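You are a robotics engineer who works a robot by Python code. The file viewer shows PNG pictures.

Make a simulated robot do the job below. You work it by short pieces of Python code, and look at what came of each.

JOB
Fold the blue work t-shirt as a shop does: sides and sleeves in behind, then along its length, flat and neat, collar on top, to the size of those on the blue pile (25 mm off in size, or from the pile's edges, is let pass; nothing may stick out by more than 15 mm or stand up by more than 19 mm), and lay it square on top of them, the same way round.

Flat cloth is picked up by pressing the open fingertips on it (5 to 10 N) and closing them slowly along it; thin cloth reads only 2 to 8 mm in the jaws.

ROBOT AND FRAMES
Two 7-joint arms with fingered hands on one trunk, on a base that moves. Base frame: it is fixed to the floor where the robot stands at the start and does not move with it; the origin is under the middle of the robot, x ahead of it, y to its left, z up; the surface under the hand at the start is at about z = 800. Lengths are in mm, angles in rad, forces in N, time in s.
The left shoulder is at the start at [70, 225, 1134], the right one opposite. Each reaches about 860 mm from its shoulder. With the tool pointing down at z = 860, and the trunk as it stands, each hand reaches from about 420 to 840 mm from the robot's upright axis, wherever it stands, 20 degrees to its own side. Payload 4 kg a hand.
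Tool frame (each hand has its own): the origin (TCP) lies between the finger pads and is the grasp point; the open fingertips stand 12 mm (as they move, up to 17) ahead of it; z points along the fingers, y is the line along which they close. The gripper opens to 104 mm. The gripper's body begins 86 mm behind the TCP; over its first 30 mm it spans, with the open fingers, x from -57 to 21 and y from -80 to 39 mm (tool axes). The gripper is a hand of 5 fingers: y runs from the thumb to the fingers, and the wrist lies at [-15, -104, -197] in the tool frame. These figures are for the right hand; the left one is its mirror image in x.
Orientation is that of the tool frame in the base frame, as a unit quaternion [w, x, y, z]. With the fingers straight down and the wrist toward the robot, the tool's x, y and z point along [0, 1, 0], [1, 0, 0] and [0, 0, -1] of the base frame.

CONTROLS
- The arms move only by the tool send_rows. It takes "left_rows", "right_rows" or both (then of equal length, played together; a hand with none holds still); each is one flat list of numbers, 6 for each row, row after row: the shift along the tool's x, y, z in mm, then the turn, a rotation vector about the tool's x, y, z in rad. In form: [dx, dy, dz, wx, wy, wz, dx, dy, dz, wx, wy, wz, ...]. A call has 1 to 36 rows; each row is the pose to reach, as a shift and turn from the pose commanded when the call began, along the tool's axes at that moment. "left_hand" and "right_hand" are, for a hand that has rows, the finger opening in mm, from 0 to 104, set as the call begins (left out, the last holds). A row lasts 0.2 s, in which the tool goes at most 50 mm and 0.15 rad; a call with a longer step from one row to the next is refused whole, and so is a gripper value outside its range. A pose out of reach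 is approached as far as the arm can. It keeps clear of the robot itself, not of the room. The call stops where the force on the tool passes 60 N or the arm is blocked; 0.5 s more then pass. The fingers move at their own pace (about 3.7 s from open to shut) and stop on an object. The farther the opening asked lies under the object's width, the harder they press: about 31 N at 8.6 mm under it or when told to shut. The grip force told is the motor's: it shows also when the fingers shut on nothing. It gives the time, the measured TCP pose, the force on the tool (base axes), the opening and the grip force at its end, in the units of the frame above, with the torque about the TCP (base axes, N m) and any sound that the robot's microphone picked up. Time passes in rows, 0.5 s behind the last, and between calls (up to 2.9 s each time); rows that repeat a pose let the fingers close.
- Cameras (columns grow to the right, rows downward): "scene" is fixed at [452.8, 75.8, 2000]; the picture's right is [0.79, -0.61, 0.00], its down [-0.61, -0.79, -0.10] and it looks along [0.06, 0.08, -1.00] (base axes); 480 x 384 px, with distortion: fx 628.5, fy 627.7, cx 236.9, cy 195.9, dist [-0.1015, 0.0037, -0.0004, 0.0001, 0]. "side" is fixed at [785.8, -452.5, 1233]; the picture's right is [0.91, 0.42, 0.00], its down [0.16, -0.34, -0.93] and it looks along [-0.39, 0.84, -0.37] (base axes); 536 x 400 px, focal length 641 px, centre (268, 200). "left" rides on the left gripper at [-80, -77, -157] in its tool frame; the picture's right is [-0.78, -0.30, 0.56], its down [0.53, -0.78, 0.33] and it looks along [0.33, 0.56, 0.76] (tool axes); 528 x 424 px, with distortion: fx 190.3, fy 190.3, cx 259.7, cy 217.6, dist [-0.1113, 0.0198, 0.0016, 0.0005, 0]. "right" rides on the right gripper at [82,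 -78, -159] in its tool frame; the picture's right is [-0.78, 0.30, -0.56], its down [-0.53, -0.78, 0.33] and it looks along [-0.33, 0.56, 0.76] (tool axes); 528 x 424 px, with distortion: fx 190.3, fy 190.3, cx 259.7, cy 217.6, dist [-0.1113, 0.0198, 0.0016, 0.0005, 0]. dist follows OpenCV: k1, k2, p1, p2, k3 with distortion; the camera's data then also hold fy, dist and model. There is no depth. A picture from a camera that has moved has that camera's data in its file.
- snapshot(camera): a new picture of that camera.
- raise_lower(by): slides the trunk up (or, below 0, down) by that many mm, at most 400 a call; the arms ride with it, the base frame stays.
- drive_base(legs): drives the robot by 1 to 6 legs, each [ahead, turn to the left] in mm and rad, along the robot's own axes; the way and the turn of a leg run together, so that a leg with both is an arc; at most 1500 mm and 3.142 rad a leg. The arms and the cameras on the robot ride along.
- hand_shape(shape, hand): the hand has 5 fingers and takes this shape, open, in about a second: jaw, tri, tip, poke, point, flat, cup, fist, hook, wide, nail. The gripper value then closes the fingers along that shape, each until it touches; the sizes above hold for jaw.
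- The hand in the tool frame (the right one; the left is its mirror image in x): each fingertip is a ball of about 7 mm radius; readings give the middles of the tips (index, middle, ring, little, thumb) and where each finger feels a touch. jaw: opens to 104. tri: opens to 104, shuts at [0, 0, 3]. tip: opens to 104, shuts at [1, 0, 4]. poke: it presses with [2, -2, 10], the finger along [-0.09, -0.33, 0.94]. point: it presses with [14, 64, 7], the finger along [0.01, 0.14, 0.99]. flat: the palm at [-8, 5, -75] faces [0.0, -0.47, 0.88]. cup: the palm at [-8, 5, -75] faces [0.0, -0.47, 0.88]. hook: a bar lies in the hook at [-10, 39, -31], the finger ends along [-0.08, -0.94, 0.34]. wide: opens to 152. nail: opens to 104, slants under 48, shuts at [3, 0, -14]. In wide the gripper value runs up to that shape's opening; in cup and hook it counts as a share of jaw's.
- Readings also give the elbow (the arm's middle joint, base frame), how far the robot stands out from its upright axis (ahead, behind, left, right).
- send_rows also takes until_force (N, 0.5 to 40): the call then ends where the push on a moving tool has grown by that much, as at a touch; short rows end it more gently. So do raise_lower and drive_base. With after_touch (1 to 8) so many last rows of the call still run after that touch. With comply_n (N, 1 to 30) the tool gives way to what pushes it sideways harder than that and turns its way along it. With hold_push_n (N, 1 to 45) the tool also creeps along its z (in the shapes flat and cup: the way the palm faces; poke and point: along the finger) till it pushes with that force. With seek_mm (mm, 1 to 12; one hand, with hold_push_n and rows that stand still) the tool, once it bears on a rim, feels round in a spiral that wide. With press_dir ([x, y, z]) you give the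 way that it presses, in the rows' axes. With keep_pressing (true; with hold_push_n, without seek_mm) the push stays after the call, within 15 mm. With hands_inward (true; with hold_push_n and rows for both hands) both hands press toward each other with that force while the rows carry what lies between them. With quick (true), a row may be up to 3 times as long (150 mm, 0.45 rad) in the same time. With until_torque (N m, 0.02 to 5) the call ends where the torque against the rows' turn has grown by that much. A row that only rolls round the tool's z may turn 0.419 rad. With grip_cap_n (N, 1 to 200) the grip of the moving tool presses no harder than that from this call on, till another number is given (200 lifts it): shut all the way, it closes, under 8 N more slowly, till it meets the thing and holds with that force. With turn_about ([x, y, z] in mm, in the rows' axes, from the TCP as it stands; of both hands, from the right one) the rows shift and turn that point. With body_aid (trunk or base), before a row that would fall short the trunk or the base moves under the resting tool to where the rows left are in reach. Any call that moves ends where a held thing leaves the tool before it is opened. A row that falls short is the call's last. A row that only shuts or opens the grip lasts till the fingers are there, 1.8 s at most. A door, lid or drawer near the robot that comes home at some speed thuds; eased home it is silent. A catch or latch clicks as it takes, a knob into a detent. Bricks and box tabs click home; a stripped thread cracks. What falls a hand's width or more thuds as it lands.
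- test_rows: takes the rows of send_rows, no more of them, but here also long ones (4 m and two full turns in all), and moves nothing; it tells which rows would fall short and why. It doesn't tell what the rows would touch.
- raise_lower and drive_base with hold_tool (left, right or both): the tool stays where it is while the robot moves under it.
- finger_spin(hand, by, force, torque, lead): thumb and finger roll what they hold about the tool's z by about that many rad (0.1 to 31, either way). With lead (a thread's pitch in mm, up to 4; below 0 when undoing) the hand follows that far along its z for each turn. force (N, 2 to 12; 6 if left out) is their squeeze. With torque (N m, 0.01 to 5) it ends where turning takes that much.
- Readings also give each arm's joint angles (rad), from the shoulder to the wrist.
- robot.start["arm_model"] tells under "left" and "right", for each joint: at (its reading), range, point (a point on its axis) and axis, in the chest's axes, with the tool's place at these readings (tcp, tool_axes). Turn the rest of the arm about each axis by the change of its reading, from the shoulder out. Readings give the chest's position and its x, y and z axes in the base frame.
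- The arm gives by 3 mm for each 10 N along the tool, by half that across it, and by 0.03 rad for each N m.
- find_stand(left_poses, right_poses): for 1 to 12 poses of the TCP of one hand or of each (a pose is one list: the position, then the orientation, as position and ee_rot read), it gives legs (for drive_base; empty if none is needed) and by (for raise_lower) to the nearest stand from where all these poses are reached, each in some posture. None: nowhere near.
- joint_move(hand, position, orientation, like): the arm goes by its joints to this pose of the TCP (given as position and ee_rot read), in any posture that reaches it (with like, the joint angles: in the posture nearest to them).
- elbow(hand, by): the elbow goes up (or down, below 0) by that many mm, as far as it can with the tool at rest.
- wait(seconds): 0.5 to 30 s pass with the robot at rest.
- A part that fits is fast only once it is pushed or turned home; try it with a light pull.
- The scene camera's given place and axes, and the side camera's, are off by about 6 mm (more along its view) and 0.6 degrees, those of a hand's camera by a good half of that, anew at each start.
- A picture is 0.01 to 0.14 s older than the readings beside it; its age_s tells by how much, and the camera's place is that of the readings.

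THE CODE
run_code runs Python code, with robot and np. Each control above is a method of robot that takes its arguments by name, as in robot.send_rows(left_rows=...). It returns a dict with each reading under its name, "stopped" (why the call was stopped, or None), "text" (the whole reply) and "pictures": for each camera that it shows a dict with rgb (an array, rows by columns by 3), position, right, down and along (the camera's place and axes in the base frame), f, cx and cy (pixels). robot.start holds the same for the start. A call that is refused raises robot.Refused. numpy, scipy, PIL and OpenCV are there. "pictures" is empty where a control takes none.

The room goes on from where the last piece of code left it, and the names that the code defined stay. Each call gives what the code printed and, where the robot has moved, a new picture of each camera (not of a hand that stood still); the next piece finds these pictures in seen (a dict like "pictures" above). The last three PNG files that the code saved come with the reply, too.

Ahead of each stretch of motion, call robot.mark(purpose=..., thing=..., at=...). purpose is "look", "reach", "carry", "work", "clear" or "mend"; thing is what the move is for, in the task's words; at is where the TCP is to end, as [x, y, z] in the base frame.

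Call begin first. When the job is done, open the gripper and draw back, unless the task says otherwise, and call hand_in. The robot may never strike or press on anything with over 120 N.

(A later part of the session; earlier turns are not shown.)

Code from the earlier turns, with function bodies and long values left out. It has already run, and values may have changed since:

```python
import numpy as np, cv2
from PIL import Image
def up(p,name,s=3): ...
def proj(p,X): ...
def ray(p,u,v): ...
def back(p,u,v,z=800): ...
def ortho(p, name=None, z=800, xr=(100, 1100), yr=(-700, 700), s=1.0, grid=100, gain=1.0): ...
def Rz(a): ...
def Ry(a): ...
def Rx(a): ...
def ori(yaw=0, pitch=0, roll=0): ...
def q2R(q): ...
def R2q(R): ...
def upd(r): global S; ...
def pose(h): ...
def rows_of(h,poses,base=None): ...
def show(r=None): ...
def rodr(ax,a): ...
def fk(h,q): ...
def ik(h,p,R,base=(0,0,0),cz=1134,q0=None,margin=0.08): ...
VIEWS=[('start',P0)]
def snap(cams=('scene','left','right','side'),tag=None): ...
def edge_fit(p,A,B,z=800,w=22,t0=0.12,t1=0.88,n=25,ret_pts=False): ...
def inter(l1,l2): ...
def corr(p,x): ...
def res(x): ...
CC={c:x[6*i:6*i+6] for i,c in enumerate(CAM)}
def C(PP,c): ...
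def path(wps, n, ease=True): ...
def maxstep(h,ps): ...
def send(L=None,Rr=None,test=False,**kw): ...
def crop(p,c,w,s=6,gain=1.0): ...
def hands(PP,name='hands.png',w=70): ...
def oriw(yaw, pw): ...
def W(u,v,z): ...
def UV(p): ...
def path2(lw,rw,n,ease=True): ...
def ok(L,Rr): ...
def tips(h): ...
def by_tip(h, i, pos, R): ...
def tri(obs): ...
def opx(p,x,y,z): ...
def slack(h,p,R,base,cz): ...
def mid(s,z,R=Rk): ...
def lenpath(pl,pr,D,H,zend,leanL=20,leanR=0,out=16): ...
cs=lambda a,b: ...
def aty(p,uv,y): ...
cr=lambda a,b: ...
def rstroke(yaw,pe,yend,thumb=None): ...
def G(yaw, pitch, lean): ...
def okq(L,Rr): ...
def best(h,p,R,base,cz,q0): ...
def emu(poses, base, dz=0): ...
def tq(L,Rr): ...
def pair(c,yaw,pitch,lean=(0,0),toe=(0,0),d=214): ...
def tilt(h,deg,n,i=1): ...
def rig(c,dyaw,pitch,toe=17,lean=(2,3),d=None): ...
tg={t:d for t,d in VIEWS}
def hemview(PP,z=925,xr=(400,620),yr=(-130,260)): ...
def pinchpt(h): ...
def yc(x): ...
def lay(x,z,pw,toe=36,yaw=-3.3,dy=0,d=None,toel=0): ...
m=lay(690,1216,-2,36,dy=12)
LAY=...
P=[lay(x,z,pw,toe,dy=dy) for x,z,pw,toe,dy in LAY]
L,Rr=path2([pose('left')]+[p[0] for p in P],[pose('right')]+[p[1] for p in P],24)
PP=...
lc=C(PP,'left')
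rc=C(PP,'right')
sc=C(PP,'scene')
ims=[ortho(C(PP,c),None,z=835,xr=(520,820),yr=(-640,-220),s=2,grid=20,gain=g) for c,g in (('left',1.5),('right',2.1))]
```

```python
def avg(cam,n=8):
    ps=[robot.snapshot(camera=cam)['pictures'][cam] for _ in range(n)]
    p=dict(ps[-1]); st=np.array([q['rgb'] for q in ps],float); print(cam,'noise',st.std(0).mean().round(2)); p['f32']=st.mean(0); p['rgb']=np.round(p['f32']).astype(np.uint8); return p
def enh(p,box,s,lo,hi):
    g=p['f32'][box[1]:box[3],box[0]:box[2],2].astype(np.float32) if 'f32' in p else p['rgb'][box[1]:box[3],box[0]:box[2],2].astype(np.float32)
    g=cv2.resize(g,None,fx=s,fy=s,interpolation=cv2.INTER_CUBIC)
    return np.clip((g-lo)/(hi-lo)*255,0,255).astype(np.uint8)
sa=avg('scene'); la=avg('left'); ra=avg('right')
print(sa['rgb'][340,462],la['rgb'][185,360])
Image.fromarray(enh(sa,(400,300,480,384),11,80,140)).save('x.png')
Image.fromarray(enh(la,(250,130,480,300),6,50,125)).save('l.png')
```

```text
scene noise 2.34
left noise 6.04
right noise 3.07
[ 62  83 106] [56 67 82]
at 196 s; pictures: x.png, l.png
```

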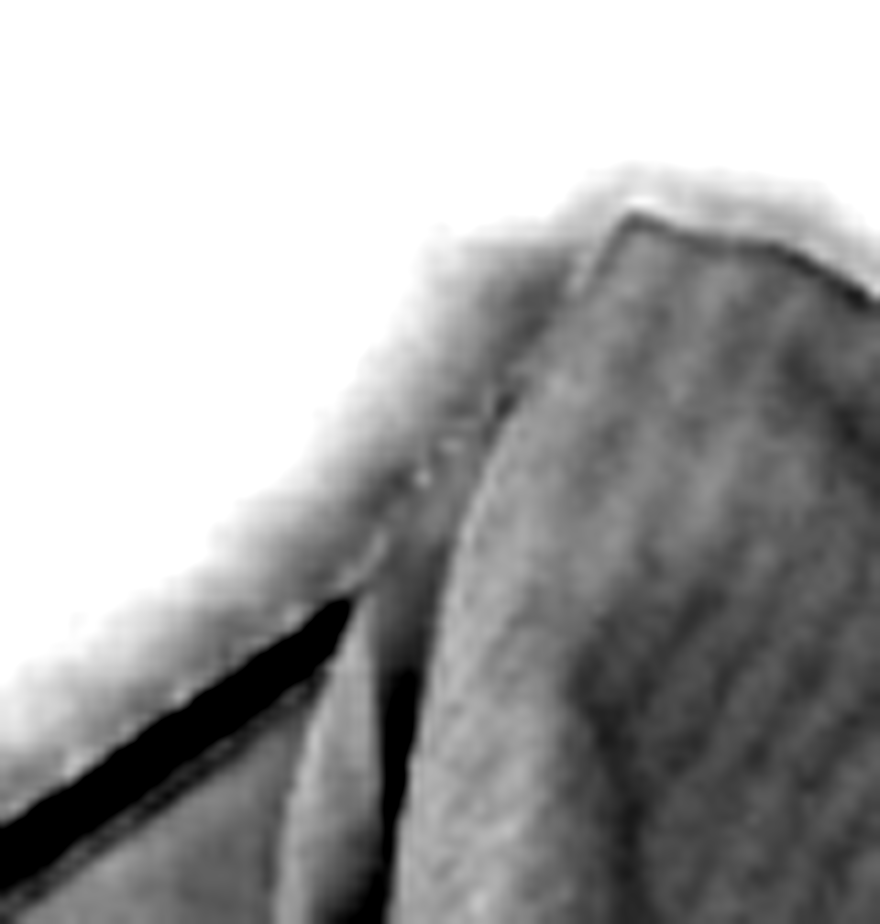

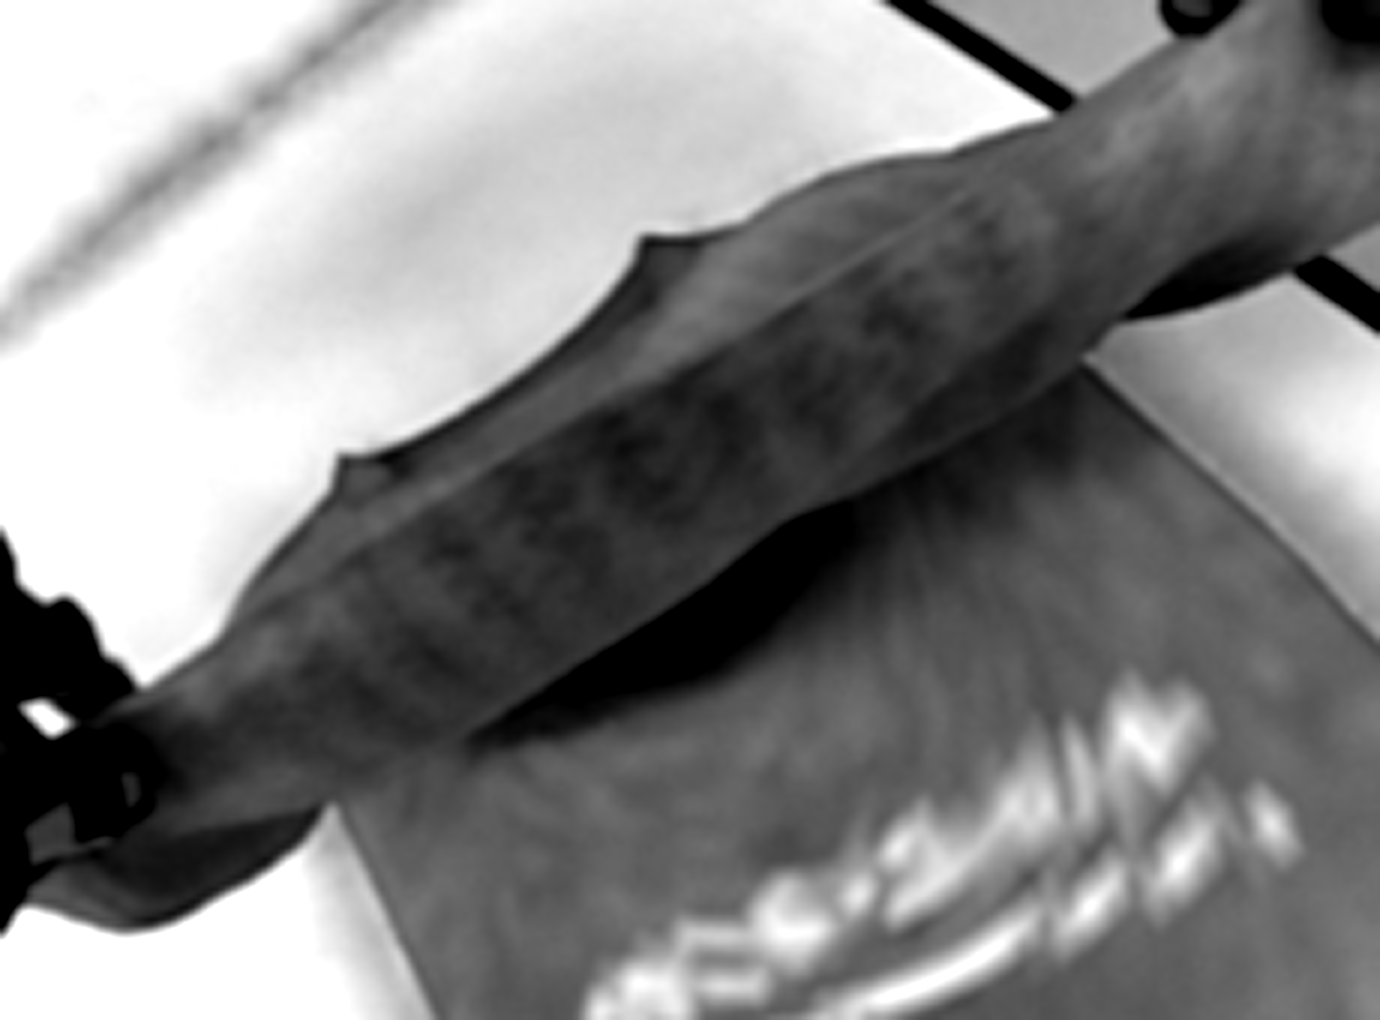

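```python
LAY=[(488,1016,14,29,-1),(428,958,26,25,-1),(388,903,38,22,-1),(374,880,42,20,-1)]
P=[lay(x,z,pw,toe,dy=dy) for x,z,pw,toe,dy in LAY]
L,Rr=path2([pose('left')]+[p[0] for p in P],[pose('right')]+[p[1] for p in P],18)
if ok(L,Rr):
    r=send(L,Rr)
    PP=snap(tag='laid')
    Image.fromarray(np.hstack([crop(PP['left'],(380,250),150,3,1.8),crop(PP['right'],(170,230),150,3,2.6)])).save('x.png')
    ortho(C(PP,'scene'),'o3.png',z=850,xr=(520,800),yr=(-420,-220),s=3,grid=20,gain=1.6)
```

```text
['every row is in reach'] [(np.float64(18.1), 0.053), (np.float64(18.1), 0.054)]
stopped: None t 199.6 base [15.2, -356.1, -0.018] chest [15.6, -352.5, 1439.9]
left [381.9, -310.5, 884.8] ypr [-3.6 42.1 -0. ] F [0.2, -1.2, -1.0] w 0.0 gf 31.5 elbow [176.0, -27.0, 1136.9]
right [369.7, -519.9, 884.4] ypr [ 22.7  38.8 -17.1] F [0.4, -2.7, 0.5] w 0.0 gf 30.8 elbow [177.0, -774.0, 1191.0]
at 200 s; pictures: scene, right, left, side, x.png, o3.png
```

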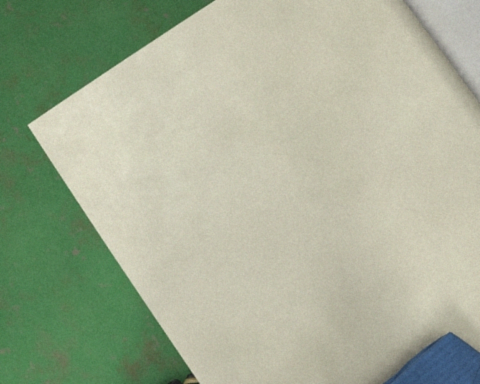

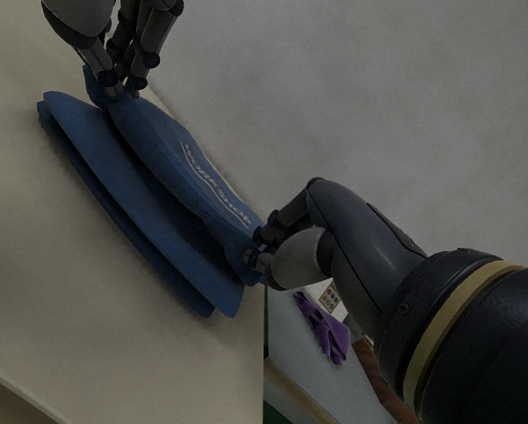

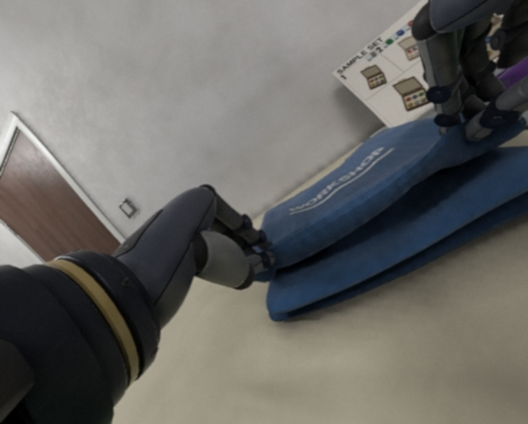

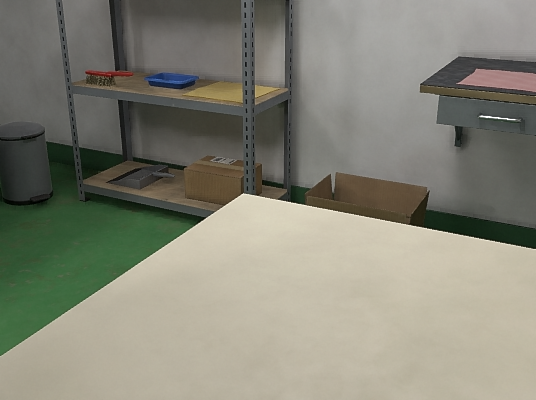

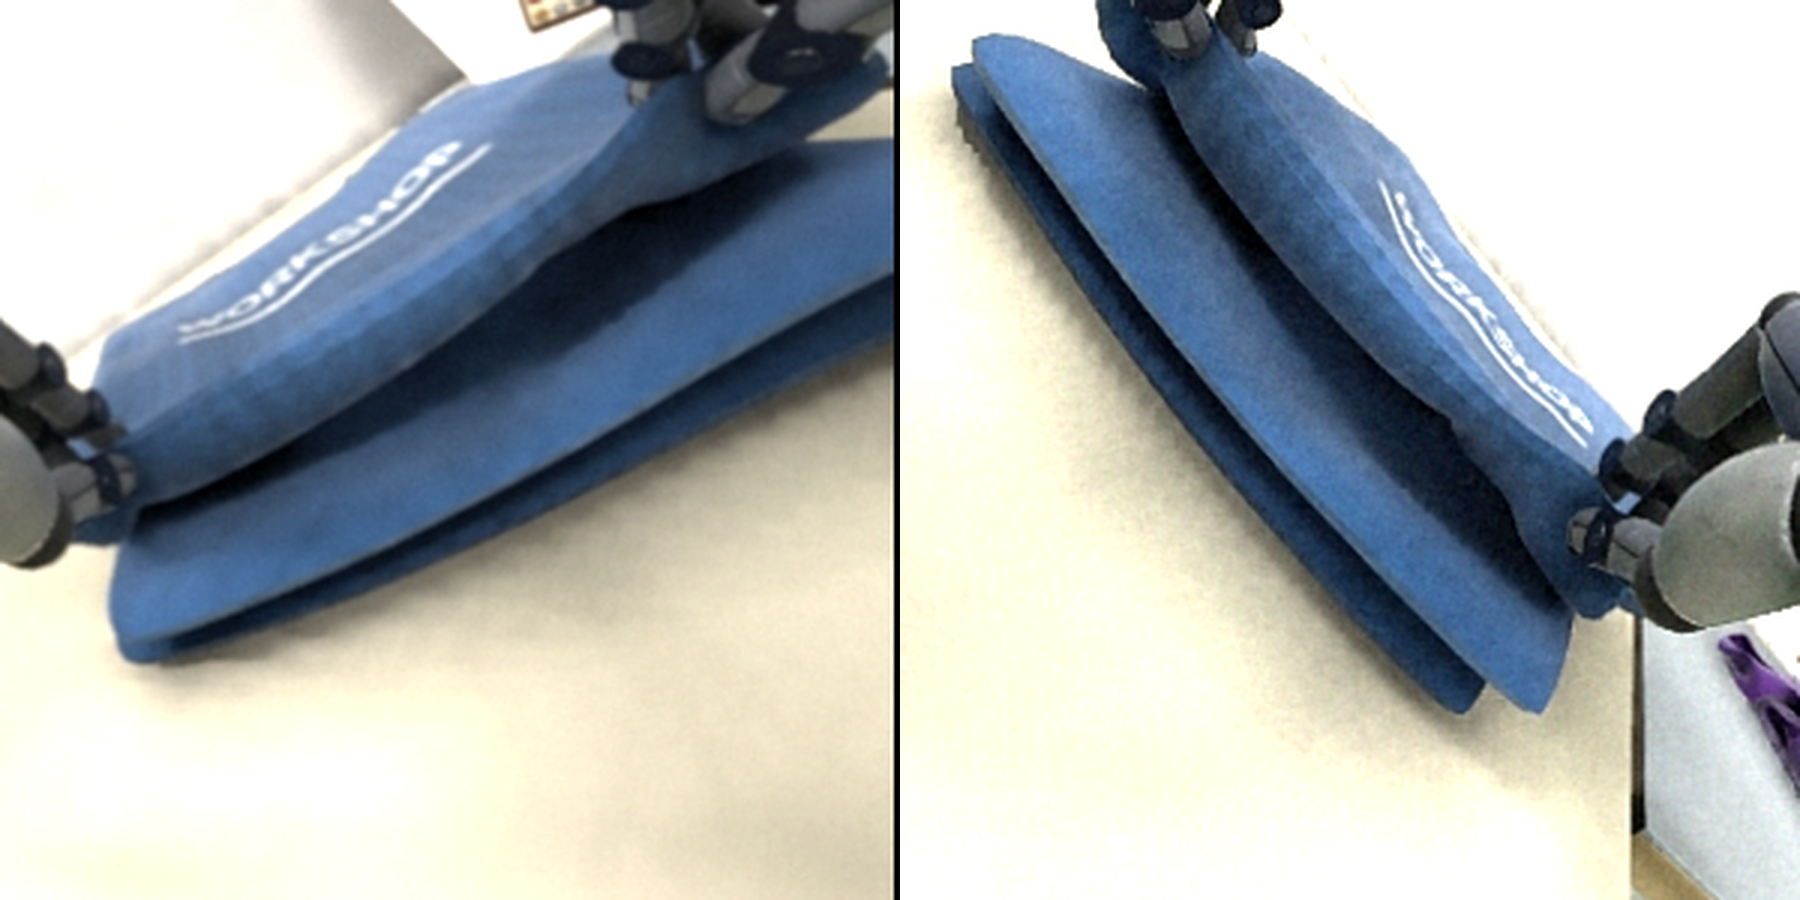

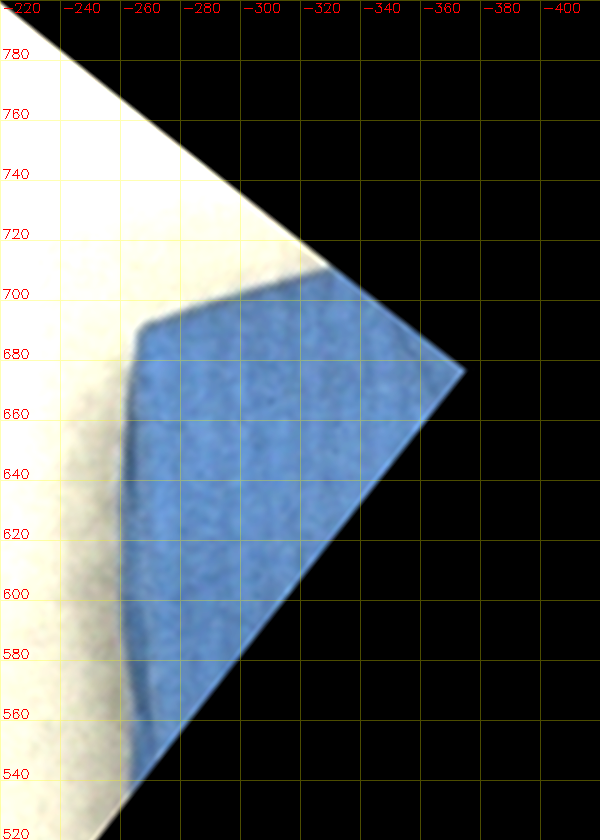

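```python
la=avg('left'); ra=avg('right'); sa=avg('scene')
lc=corr(la,CC['left']); rc=corr(ra,CC['right']); sc=corr(sa,CC['scene'])
def gridcrop(p,box,s,gain,step=10):
    im=Image.fromarray(np.clip(p['rgb']*float(gain),0,255).astype(np.uint8)).crop(box); im=np.array(im.resize((im.width*s,im.height*s),Image.LANCZOS))
    for u in range((box[0]//step+1)*step,box[2],step):
        x=int((u-box[0]+.5)*s); cv2.line(im,(x,0),(x,8),(255,0,0),1)
        if u%(2*step)==0: cv2.putText(im,str(u),(x-14,22),0,0.45,(255,0,0),1)
    for v in range((box[1]//step+1)*step,box[3],step):
        y=int((v-box[1]+.5)*s); cv2.line(im,(0,y),(8,y),(255,0,0),1)
        if v%(2*step)==0: cv2.putText(im,str(v),(10,y+4),0,0.45,(255,0,0),1)
    return im
Image.fromarray(gridcrop(la,(250,100,470,260),7,1.9)).save('l.png')
Image.fromarray(gridcrop(ra,(120,80,280,250),7,2.8)).save('r.png')
print(lc['position'],rc['position'])
```

```text
left noise 5.21
right noise 5.4
scene noise 2.35
[ 207.95975095 -383.10358168  951.66461847] [ 194.38874776 -459.58698731  933.6547304 ]
at 200 s; pictures: l.png, r.png
```

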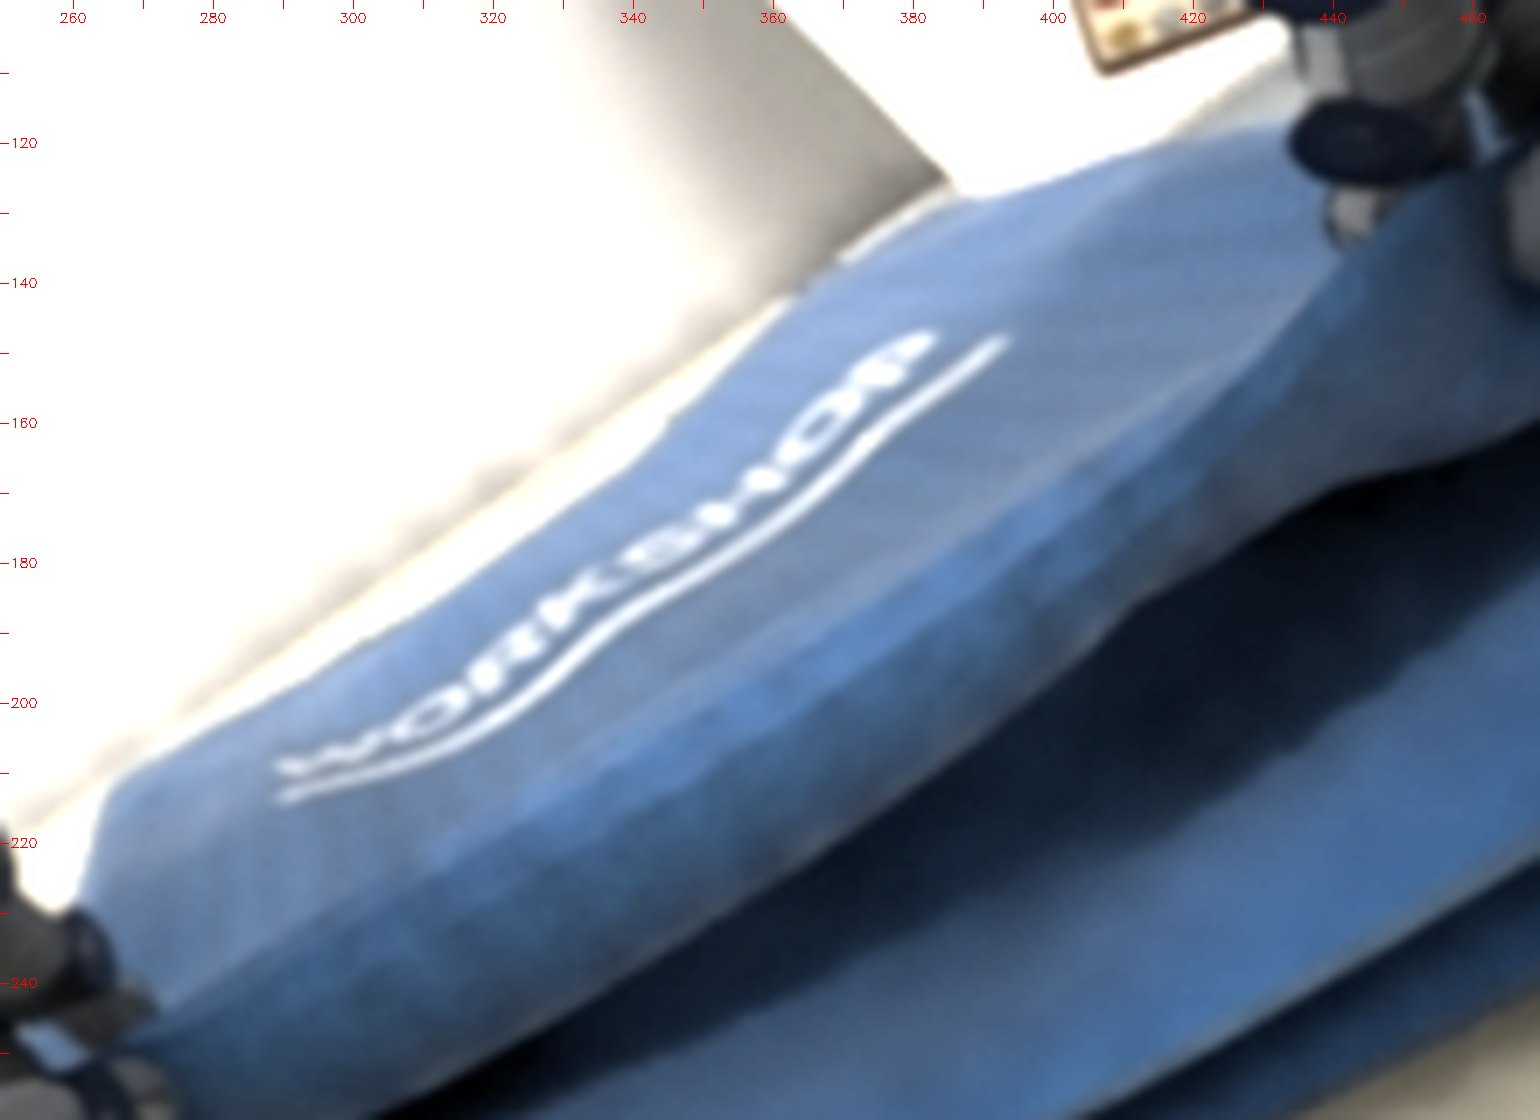

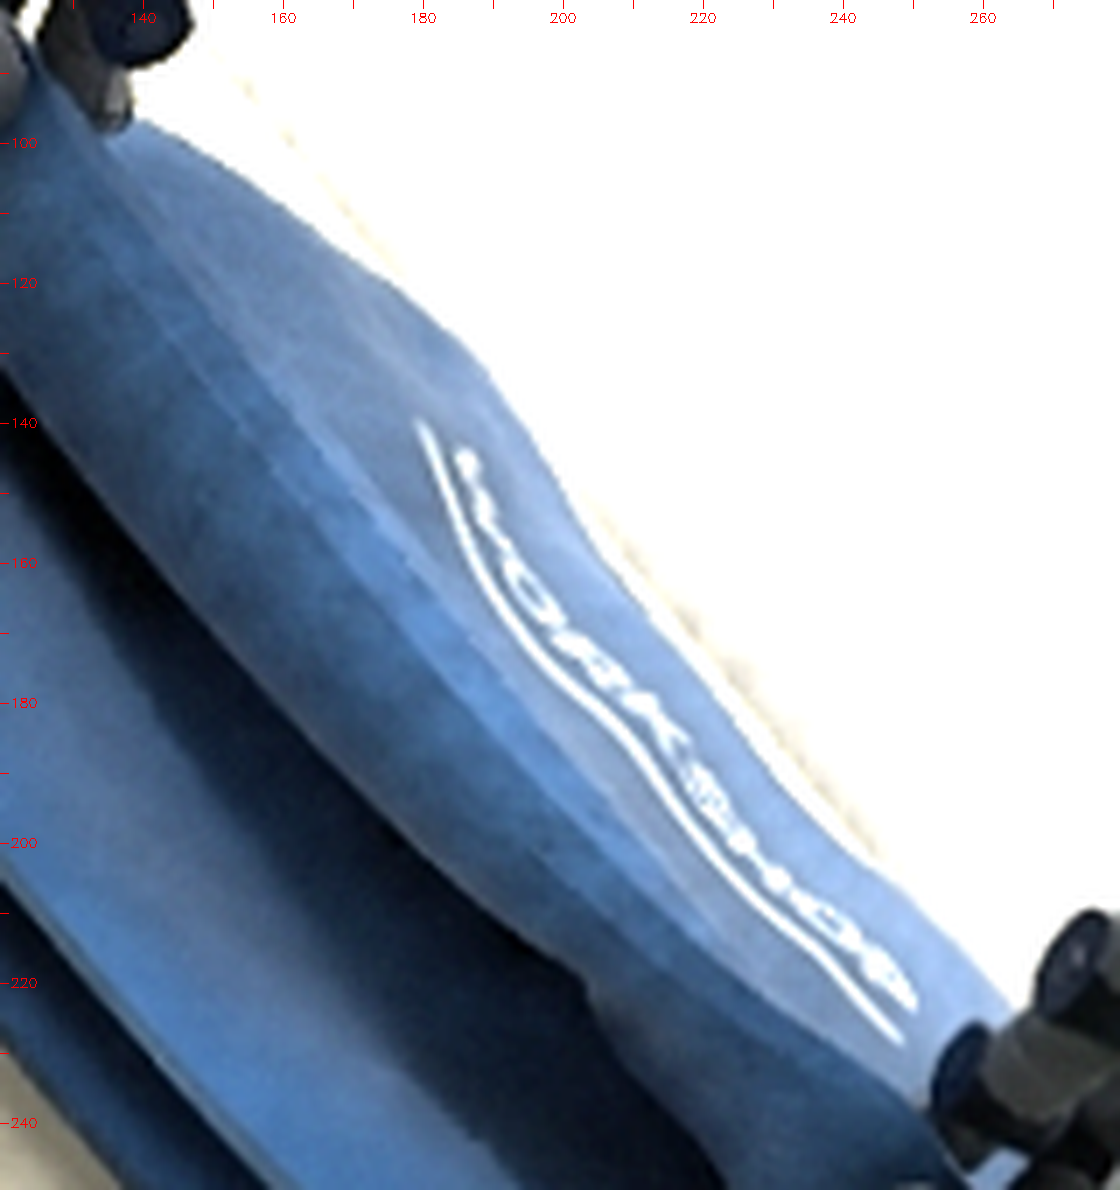

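```python
print('bar L',tri([(lc,(288.5,213.6)),(rc,(179.7,139.5))]),'bar R',tri([(lc,(393.8,147.6)),(rc,(248.5,228.6))]))
print('P',tri([(lc,(383.5,147.2)),(rc,(250.5,223.6))]))
def atx(p,uv,x): d=ray(p,*uv); return np.round(p['position']+d*(x-p['position'][0])/d[0])
print('left-cam silhouette')
for uv in ((261,227),(264.5,214),(269,209),(290,198),(320,179),(340,166),(362,142),(380,131),(392,127.5),(412,121),(430,117.7)):
    print(uv,[tuple(atx(lc,uv,x)[1:].astype(int).tolist()) for x in (500,560,620,680)])
print('right-cam silhouette')
for uv in ((139,97),(158,108),(177,121),(187,129),(203,155),(230,191),(248,206),(264,222)):
    print(uv,[tuple(atx(rc,uv,x)[1:].astype(int).tolist()) for x in (500,560,620,680)])
print('scene corner',[np.round(back(sc,449.5,332.7,z)) for z in (840,860,875)])
Image.fromarray(gridcrop(sa,(370,310,480,384),10,1.8)).save('s.png')
```

```text
bar L (array([ 511.5, -337.1,  867.5]), [0.6, 0.6]) bar R (array([ 501.5, -520.8,  861.8]), [0.4, 0.4])
P (array([ 531.9, -521.7,  863.2]), [0.0, 0.0])
left-cam silhouette
(261, 227) [(-289, 879), (-270, 864), (-251, 849), (-231, 834)]
(264.5, 214) [(-308, 894), (-292, 882), (-277, 870), (-261, 858)]
(269, 209) [(-319, 896), (-305, 884), (-292, 873), (-279, 861)]
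(290, 198) [(-356, 891), (-350, 878), (-344, 866), (-339, 853)]
(320, 179) [(-409, 888), (-414, 875), (-419, 861), (-424, 848)]
(340, 166) [(-443, 886), (-455, 873), (-467, 859), (-479, 846)]
(362, 142) [(-486, 896), (-507, 885), (-529, 874), (-550, 862)]
(380, 131) [(-515, 894), (-542, 882), (-569, 871), (-596, 859)]
(392, 127.5) [(-532, 888), (-562, 875), (-593, 862), (-623, 849)]
(412, 121) [(-560, 879), (-596, 865), (-632, 850), (-668, 835)]
(430, 117.7) [(-583, 868), (-624, 851), (-665, 834), (-707, 817)]
right-cam silhouette
(139, 97) [(-249, 863), (-207, 849), (-166, 835), (-124, 821)]
(158, 108) [(-282, 875), (-248, 863), (-213, 852), (-178, 840)]
(177, 121) [(-318, 885), (-290, 875), (-262, 865), (-234, 856)]
(187, 129) [(-337, 889), (-313, 880), (-289, 871), (-265, 862)]
(203, 155) [(-383, 882), (-368, 872), (-353, 862), (-338, 852)]
(230, 191) [(-453, 879), (-452, 868), (-451, 857), (-449, 846)]
(248, 206) [(-490, 886), (-496, 876), (-502, 867), (-508, 857)]
(264, 222) [(-528, 889), (-541, 880), (-554, 872), (-568, 863)]
scene corner [array([ 691., -271.,  840.]), array([ 687., -265.,  860.]), array([ 684., -260.,  875.])]
at 200 s; pictures: s.png
```

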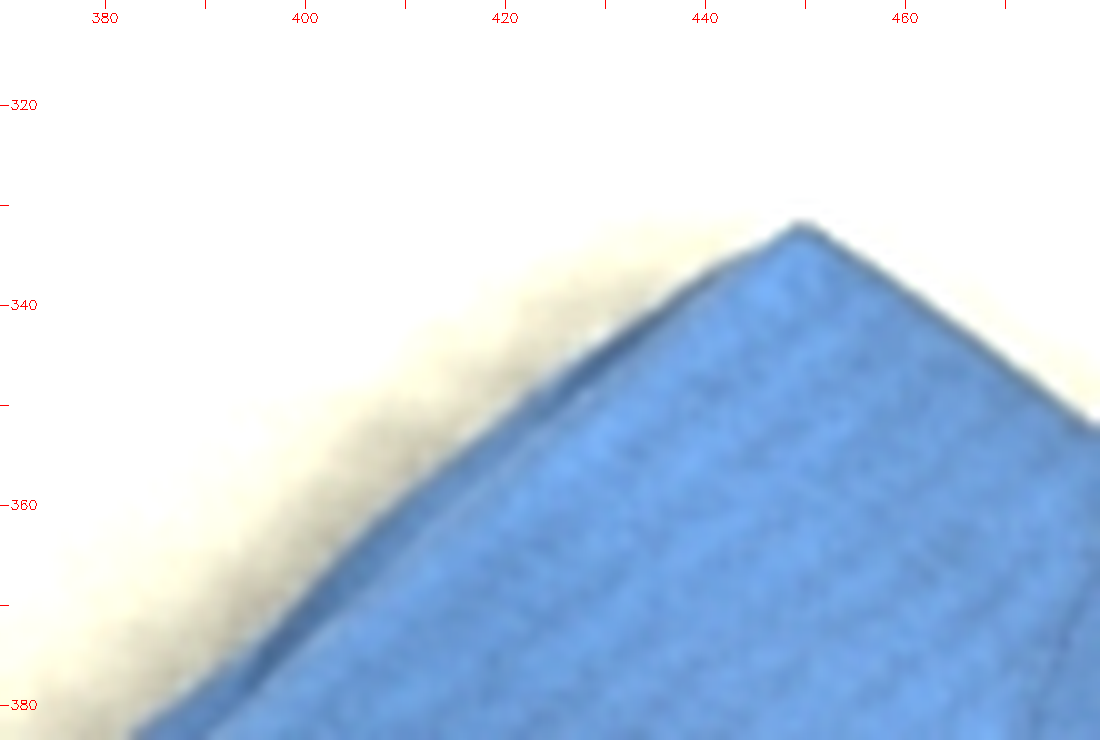

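```python
tg={t:d for t,d in VIEWS}
Image.fromarray(np.hstack([gridcrop(tg[t]['side'],(90,180,410,400),2,1.8,20) for t in ('hang','turned','spread2')])).save('x.png')
sd=C(tg['spread2'],'side')
for nm,uv in (('Rsh',(160,373)),('Rcol',(222.5,361)),('Lcol',(294,286.5)),('Lsh',(321.5,238)),('hemR',(105,325))):
    print(nm,[tuple((lambda d:np.round(sd['position']+d*(z-sd['position'][2])/d[2]))(ray(sd,*uv)).astype(int).tolist()) for z in (870,880,905,915,925)])
```

```text
Rsh [(501, -57, 870), (509, -68, 880), (529, -96, 905), (537, -107, 915), (545, -118, 925)]
Rcol [(544, -18, 870), (551, -30, 880), (568, -60, 905), (574, -72, 915), (581, -84, 925)]
Lcol [(552, 138, 870), (559, 121, 880), (575, 81, 905), (581, 64, 915), (588, 48, 925)]
Lsh [(537, 271, 870), (544, 251, 880), (561, 201, 905), (568, 181, 915), (575, 161, 925)]
hemR [(407, -15, 870), (418, -27, 880), (444, -57, 905), (455, -69, 915), (465, -81, 925)]
at 200 s; pictures: x.png
```

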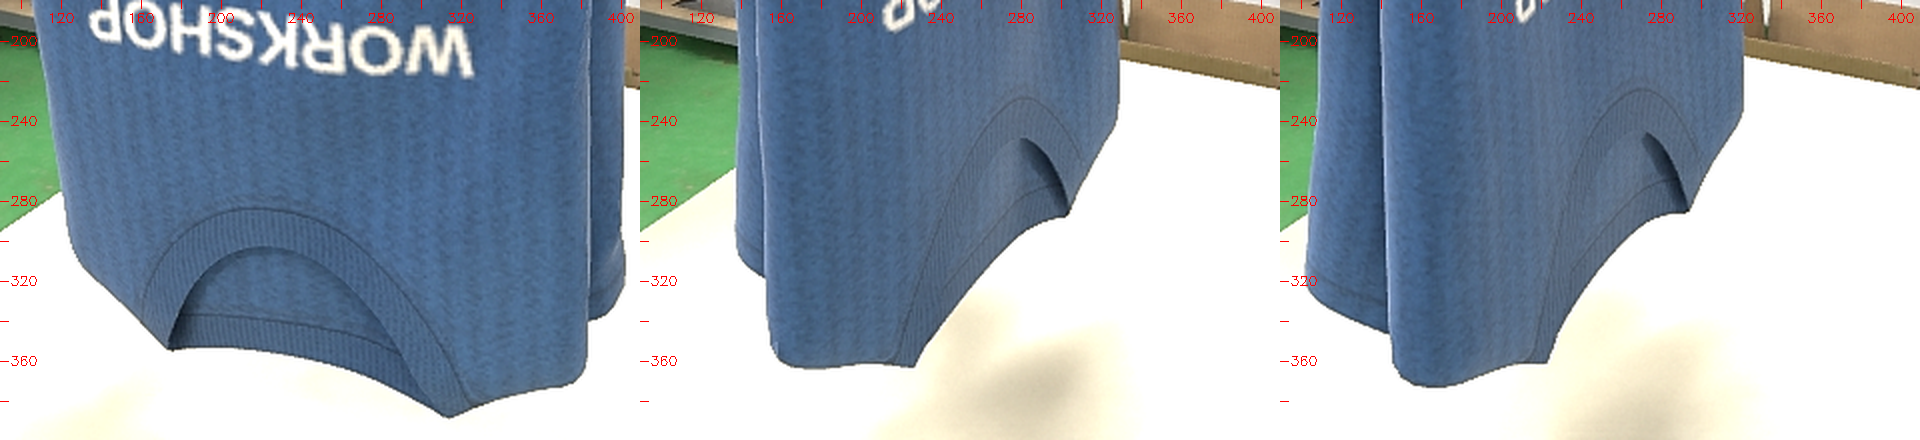

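```python
names=['flip','rel','brush','mend1','mend2','mend3','relift','relay','unfold','refold','rel2','rel3']
ims=[]
for t in names:
    im=ortho(C(tg[t],'scene'),None,z=808,xr=(250,800),yr=(-280,500),s=0.68,grid=100,gain=1.5)
    cv2.putText(im,t,(200,40),0,0.9,(255,0,0),2); ims.append(im)
Image.fromarray(np.vstack([np.hstack(ims[i:i+3]) for i in range(0,12,3)])).save('o.png')
ims=[]
for t in names:
    im=np.clip(tg[t]['side']['rgb']*1.4,0,255).astype(np.uint8).copy(); cv2.putText(im,t,(200,40),0,0.9,(255,0,0),2); ims.append(im)
Image.fromarray(np.vstack([np.hstack(ims[i:i+3]) for i in range(0,12,3)])).save('s.png')
```

```text
at 200 s; pictures: o.png, s.png
```

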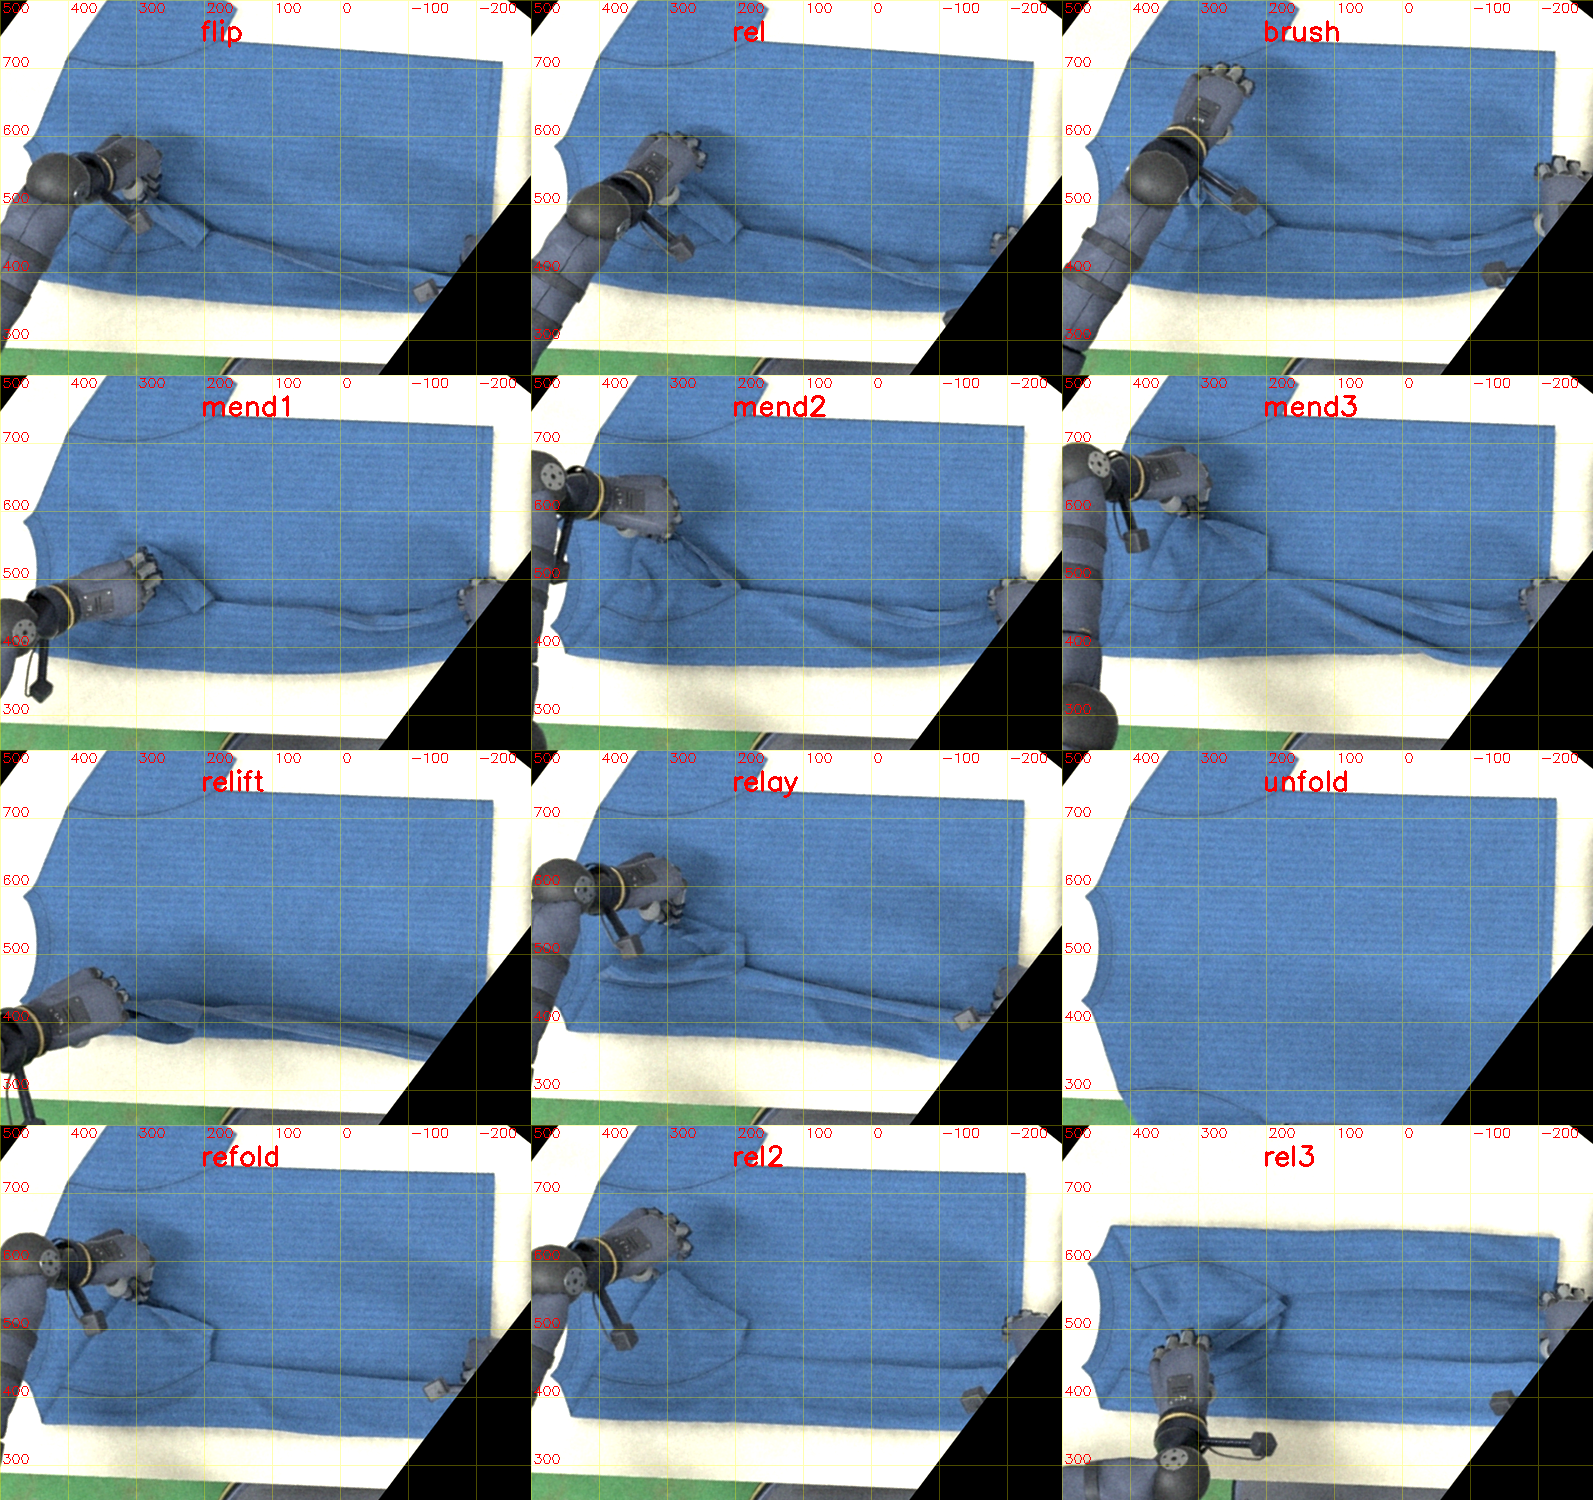

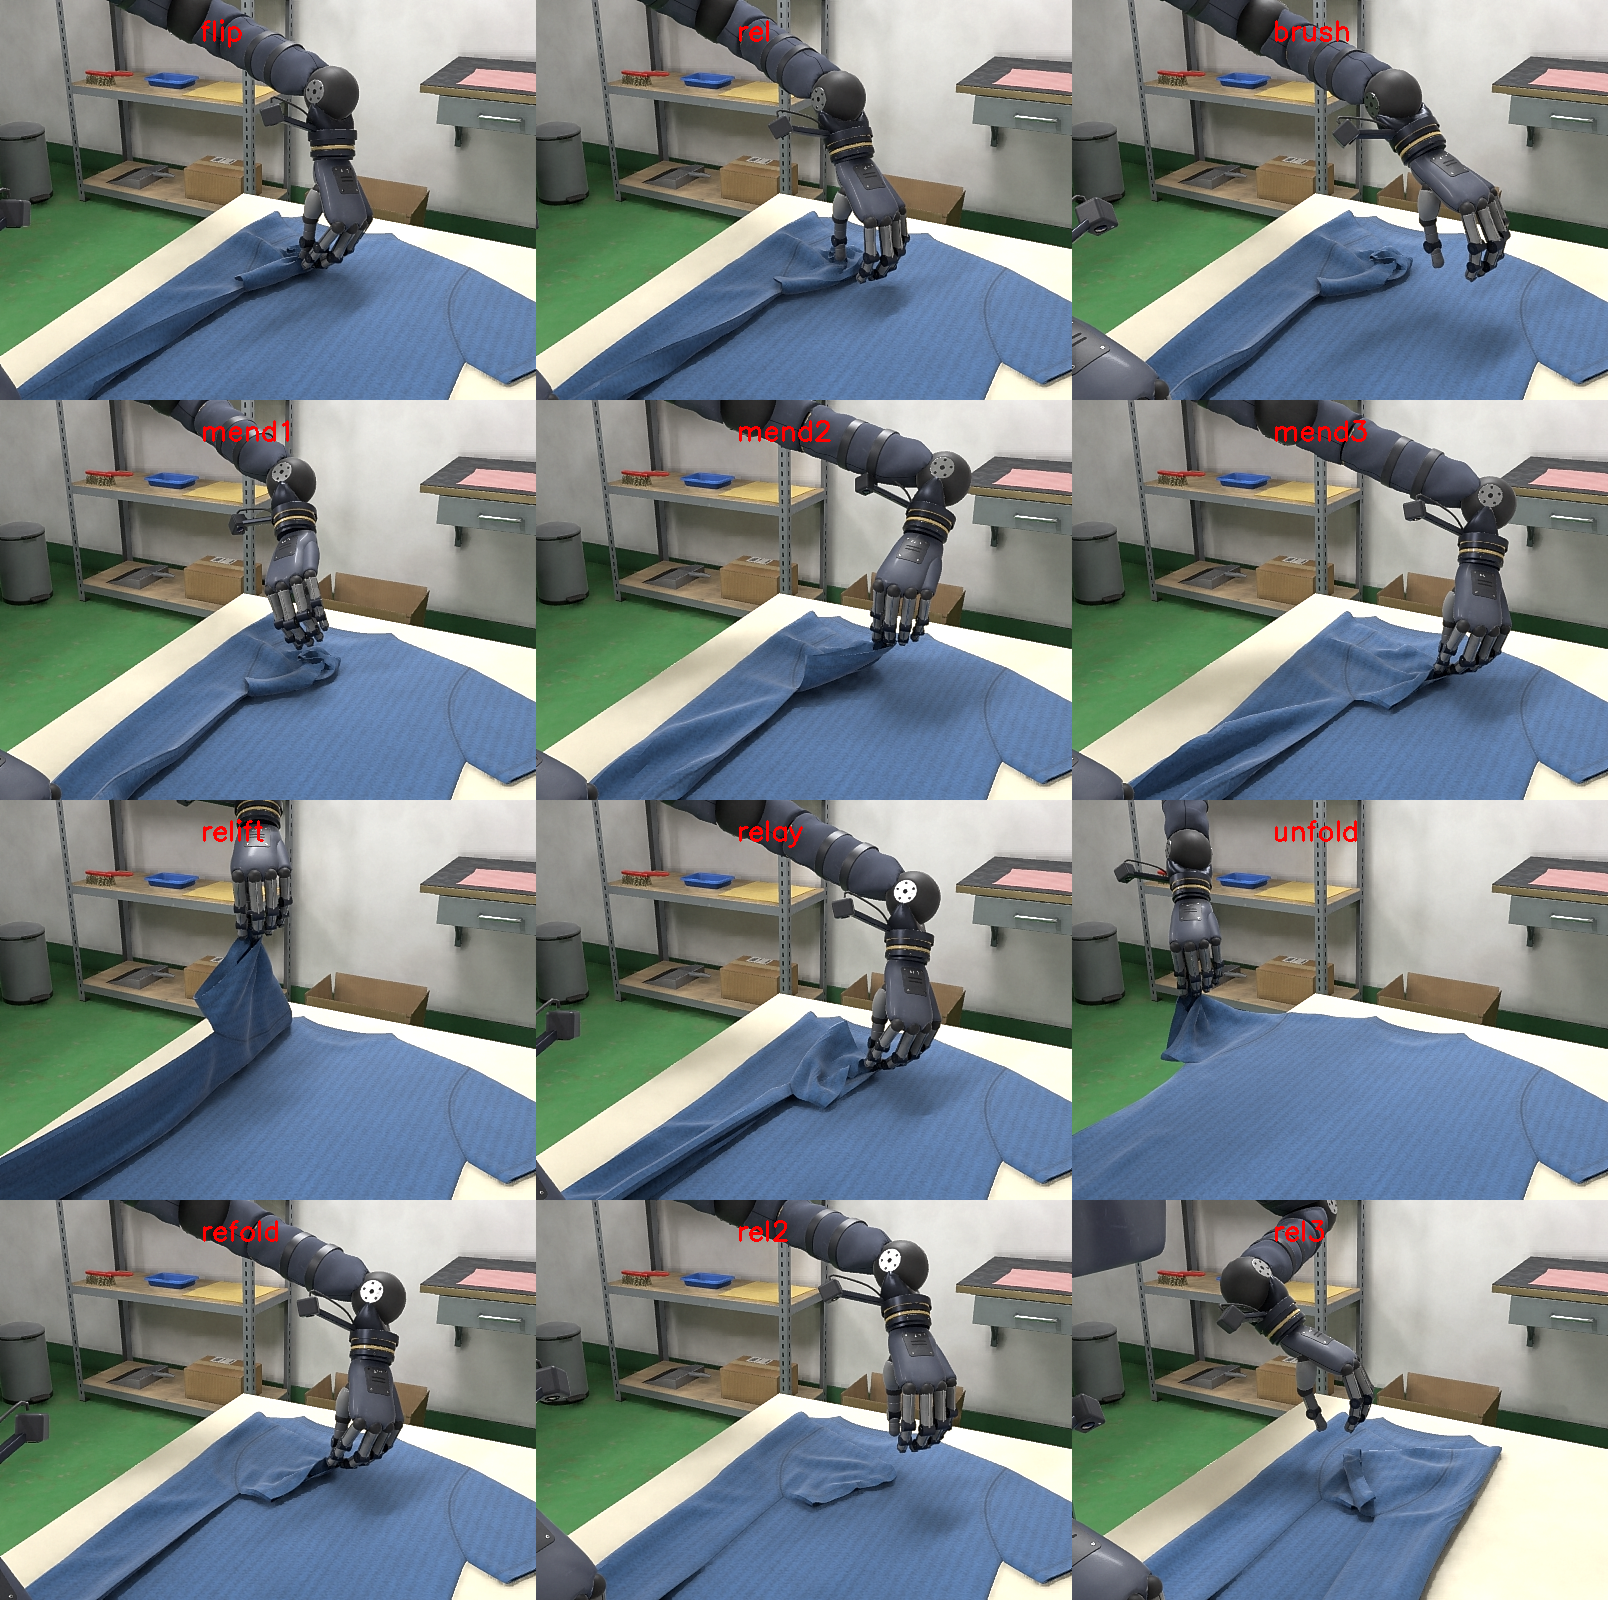

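```python
robot.mark(purpose='mend',thing='side folds of the blue t-shirt',at=[378,-311,884])
a,b=lay(374,884,-20,24,dy=-1)
m=lay(374,884,10,22,dy=-1)
L,Rr=path2([pose('left'),m[0],a],[pose('right'),m[1],b],12)
if ok(L,Rr):
    r=send(L,Rr)
    PP=snap(tag='laidtop')
    ims=[ortho(C(PP,c),None,z=862,xr=(330,760),yr=(-640,-220),s=2,grid=20,gain=g) for c,g in (('left',1.5),('right',2.1))]
    Image.fromarray(np.hstack(ims)).save('o.png')
```

```text
['every row is in reach'] [(np.float64(0.7), 0.112), (np.float64(0.8), 0.112)]
stopped: None t 203.7 base [15.2, -356.1, -0.018] chest [16.0, -352.5, 1440.6]
left [385.7, -310.9, 885.5] ypr [ -3.3 -20.    0.2] F [-0.3, -1.8, -0.7] w 0.0 gf 30.8 elbow [260.0, -9.0, 1183.0]
right [373.1, -521.7, 885.0] ypr [ 22.2 -18.    8.5] F [0.1, 1.6, 0.9] w 0.0 gf 31.4 elbow [289.0, -799.0, 1309.0]
at 204 s; pictures: scene, right, left, side, o.png
```

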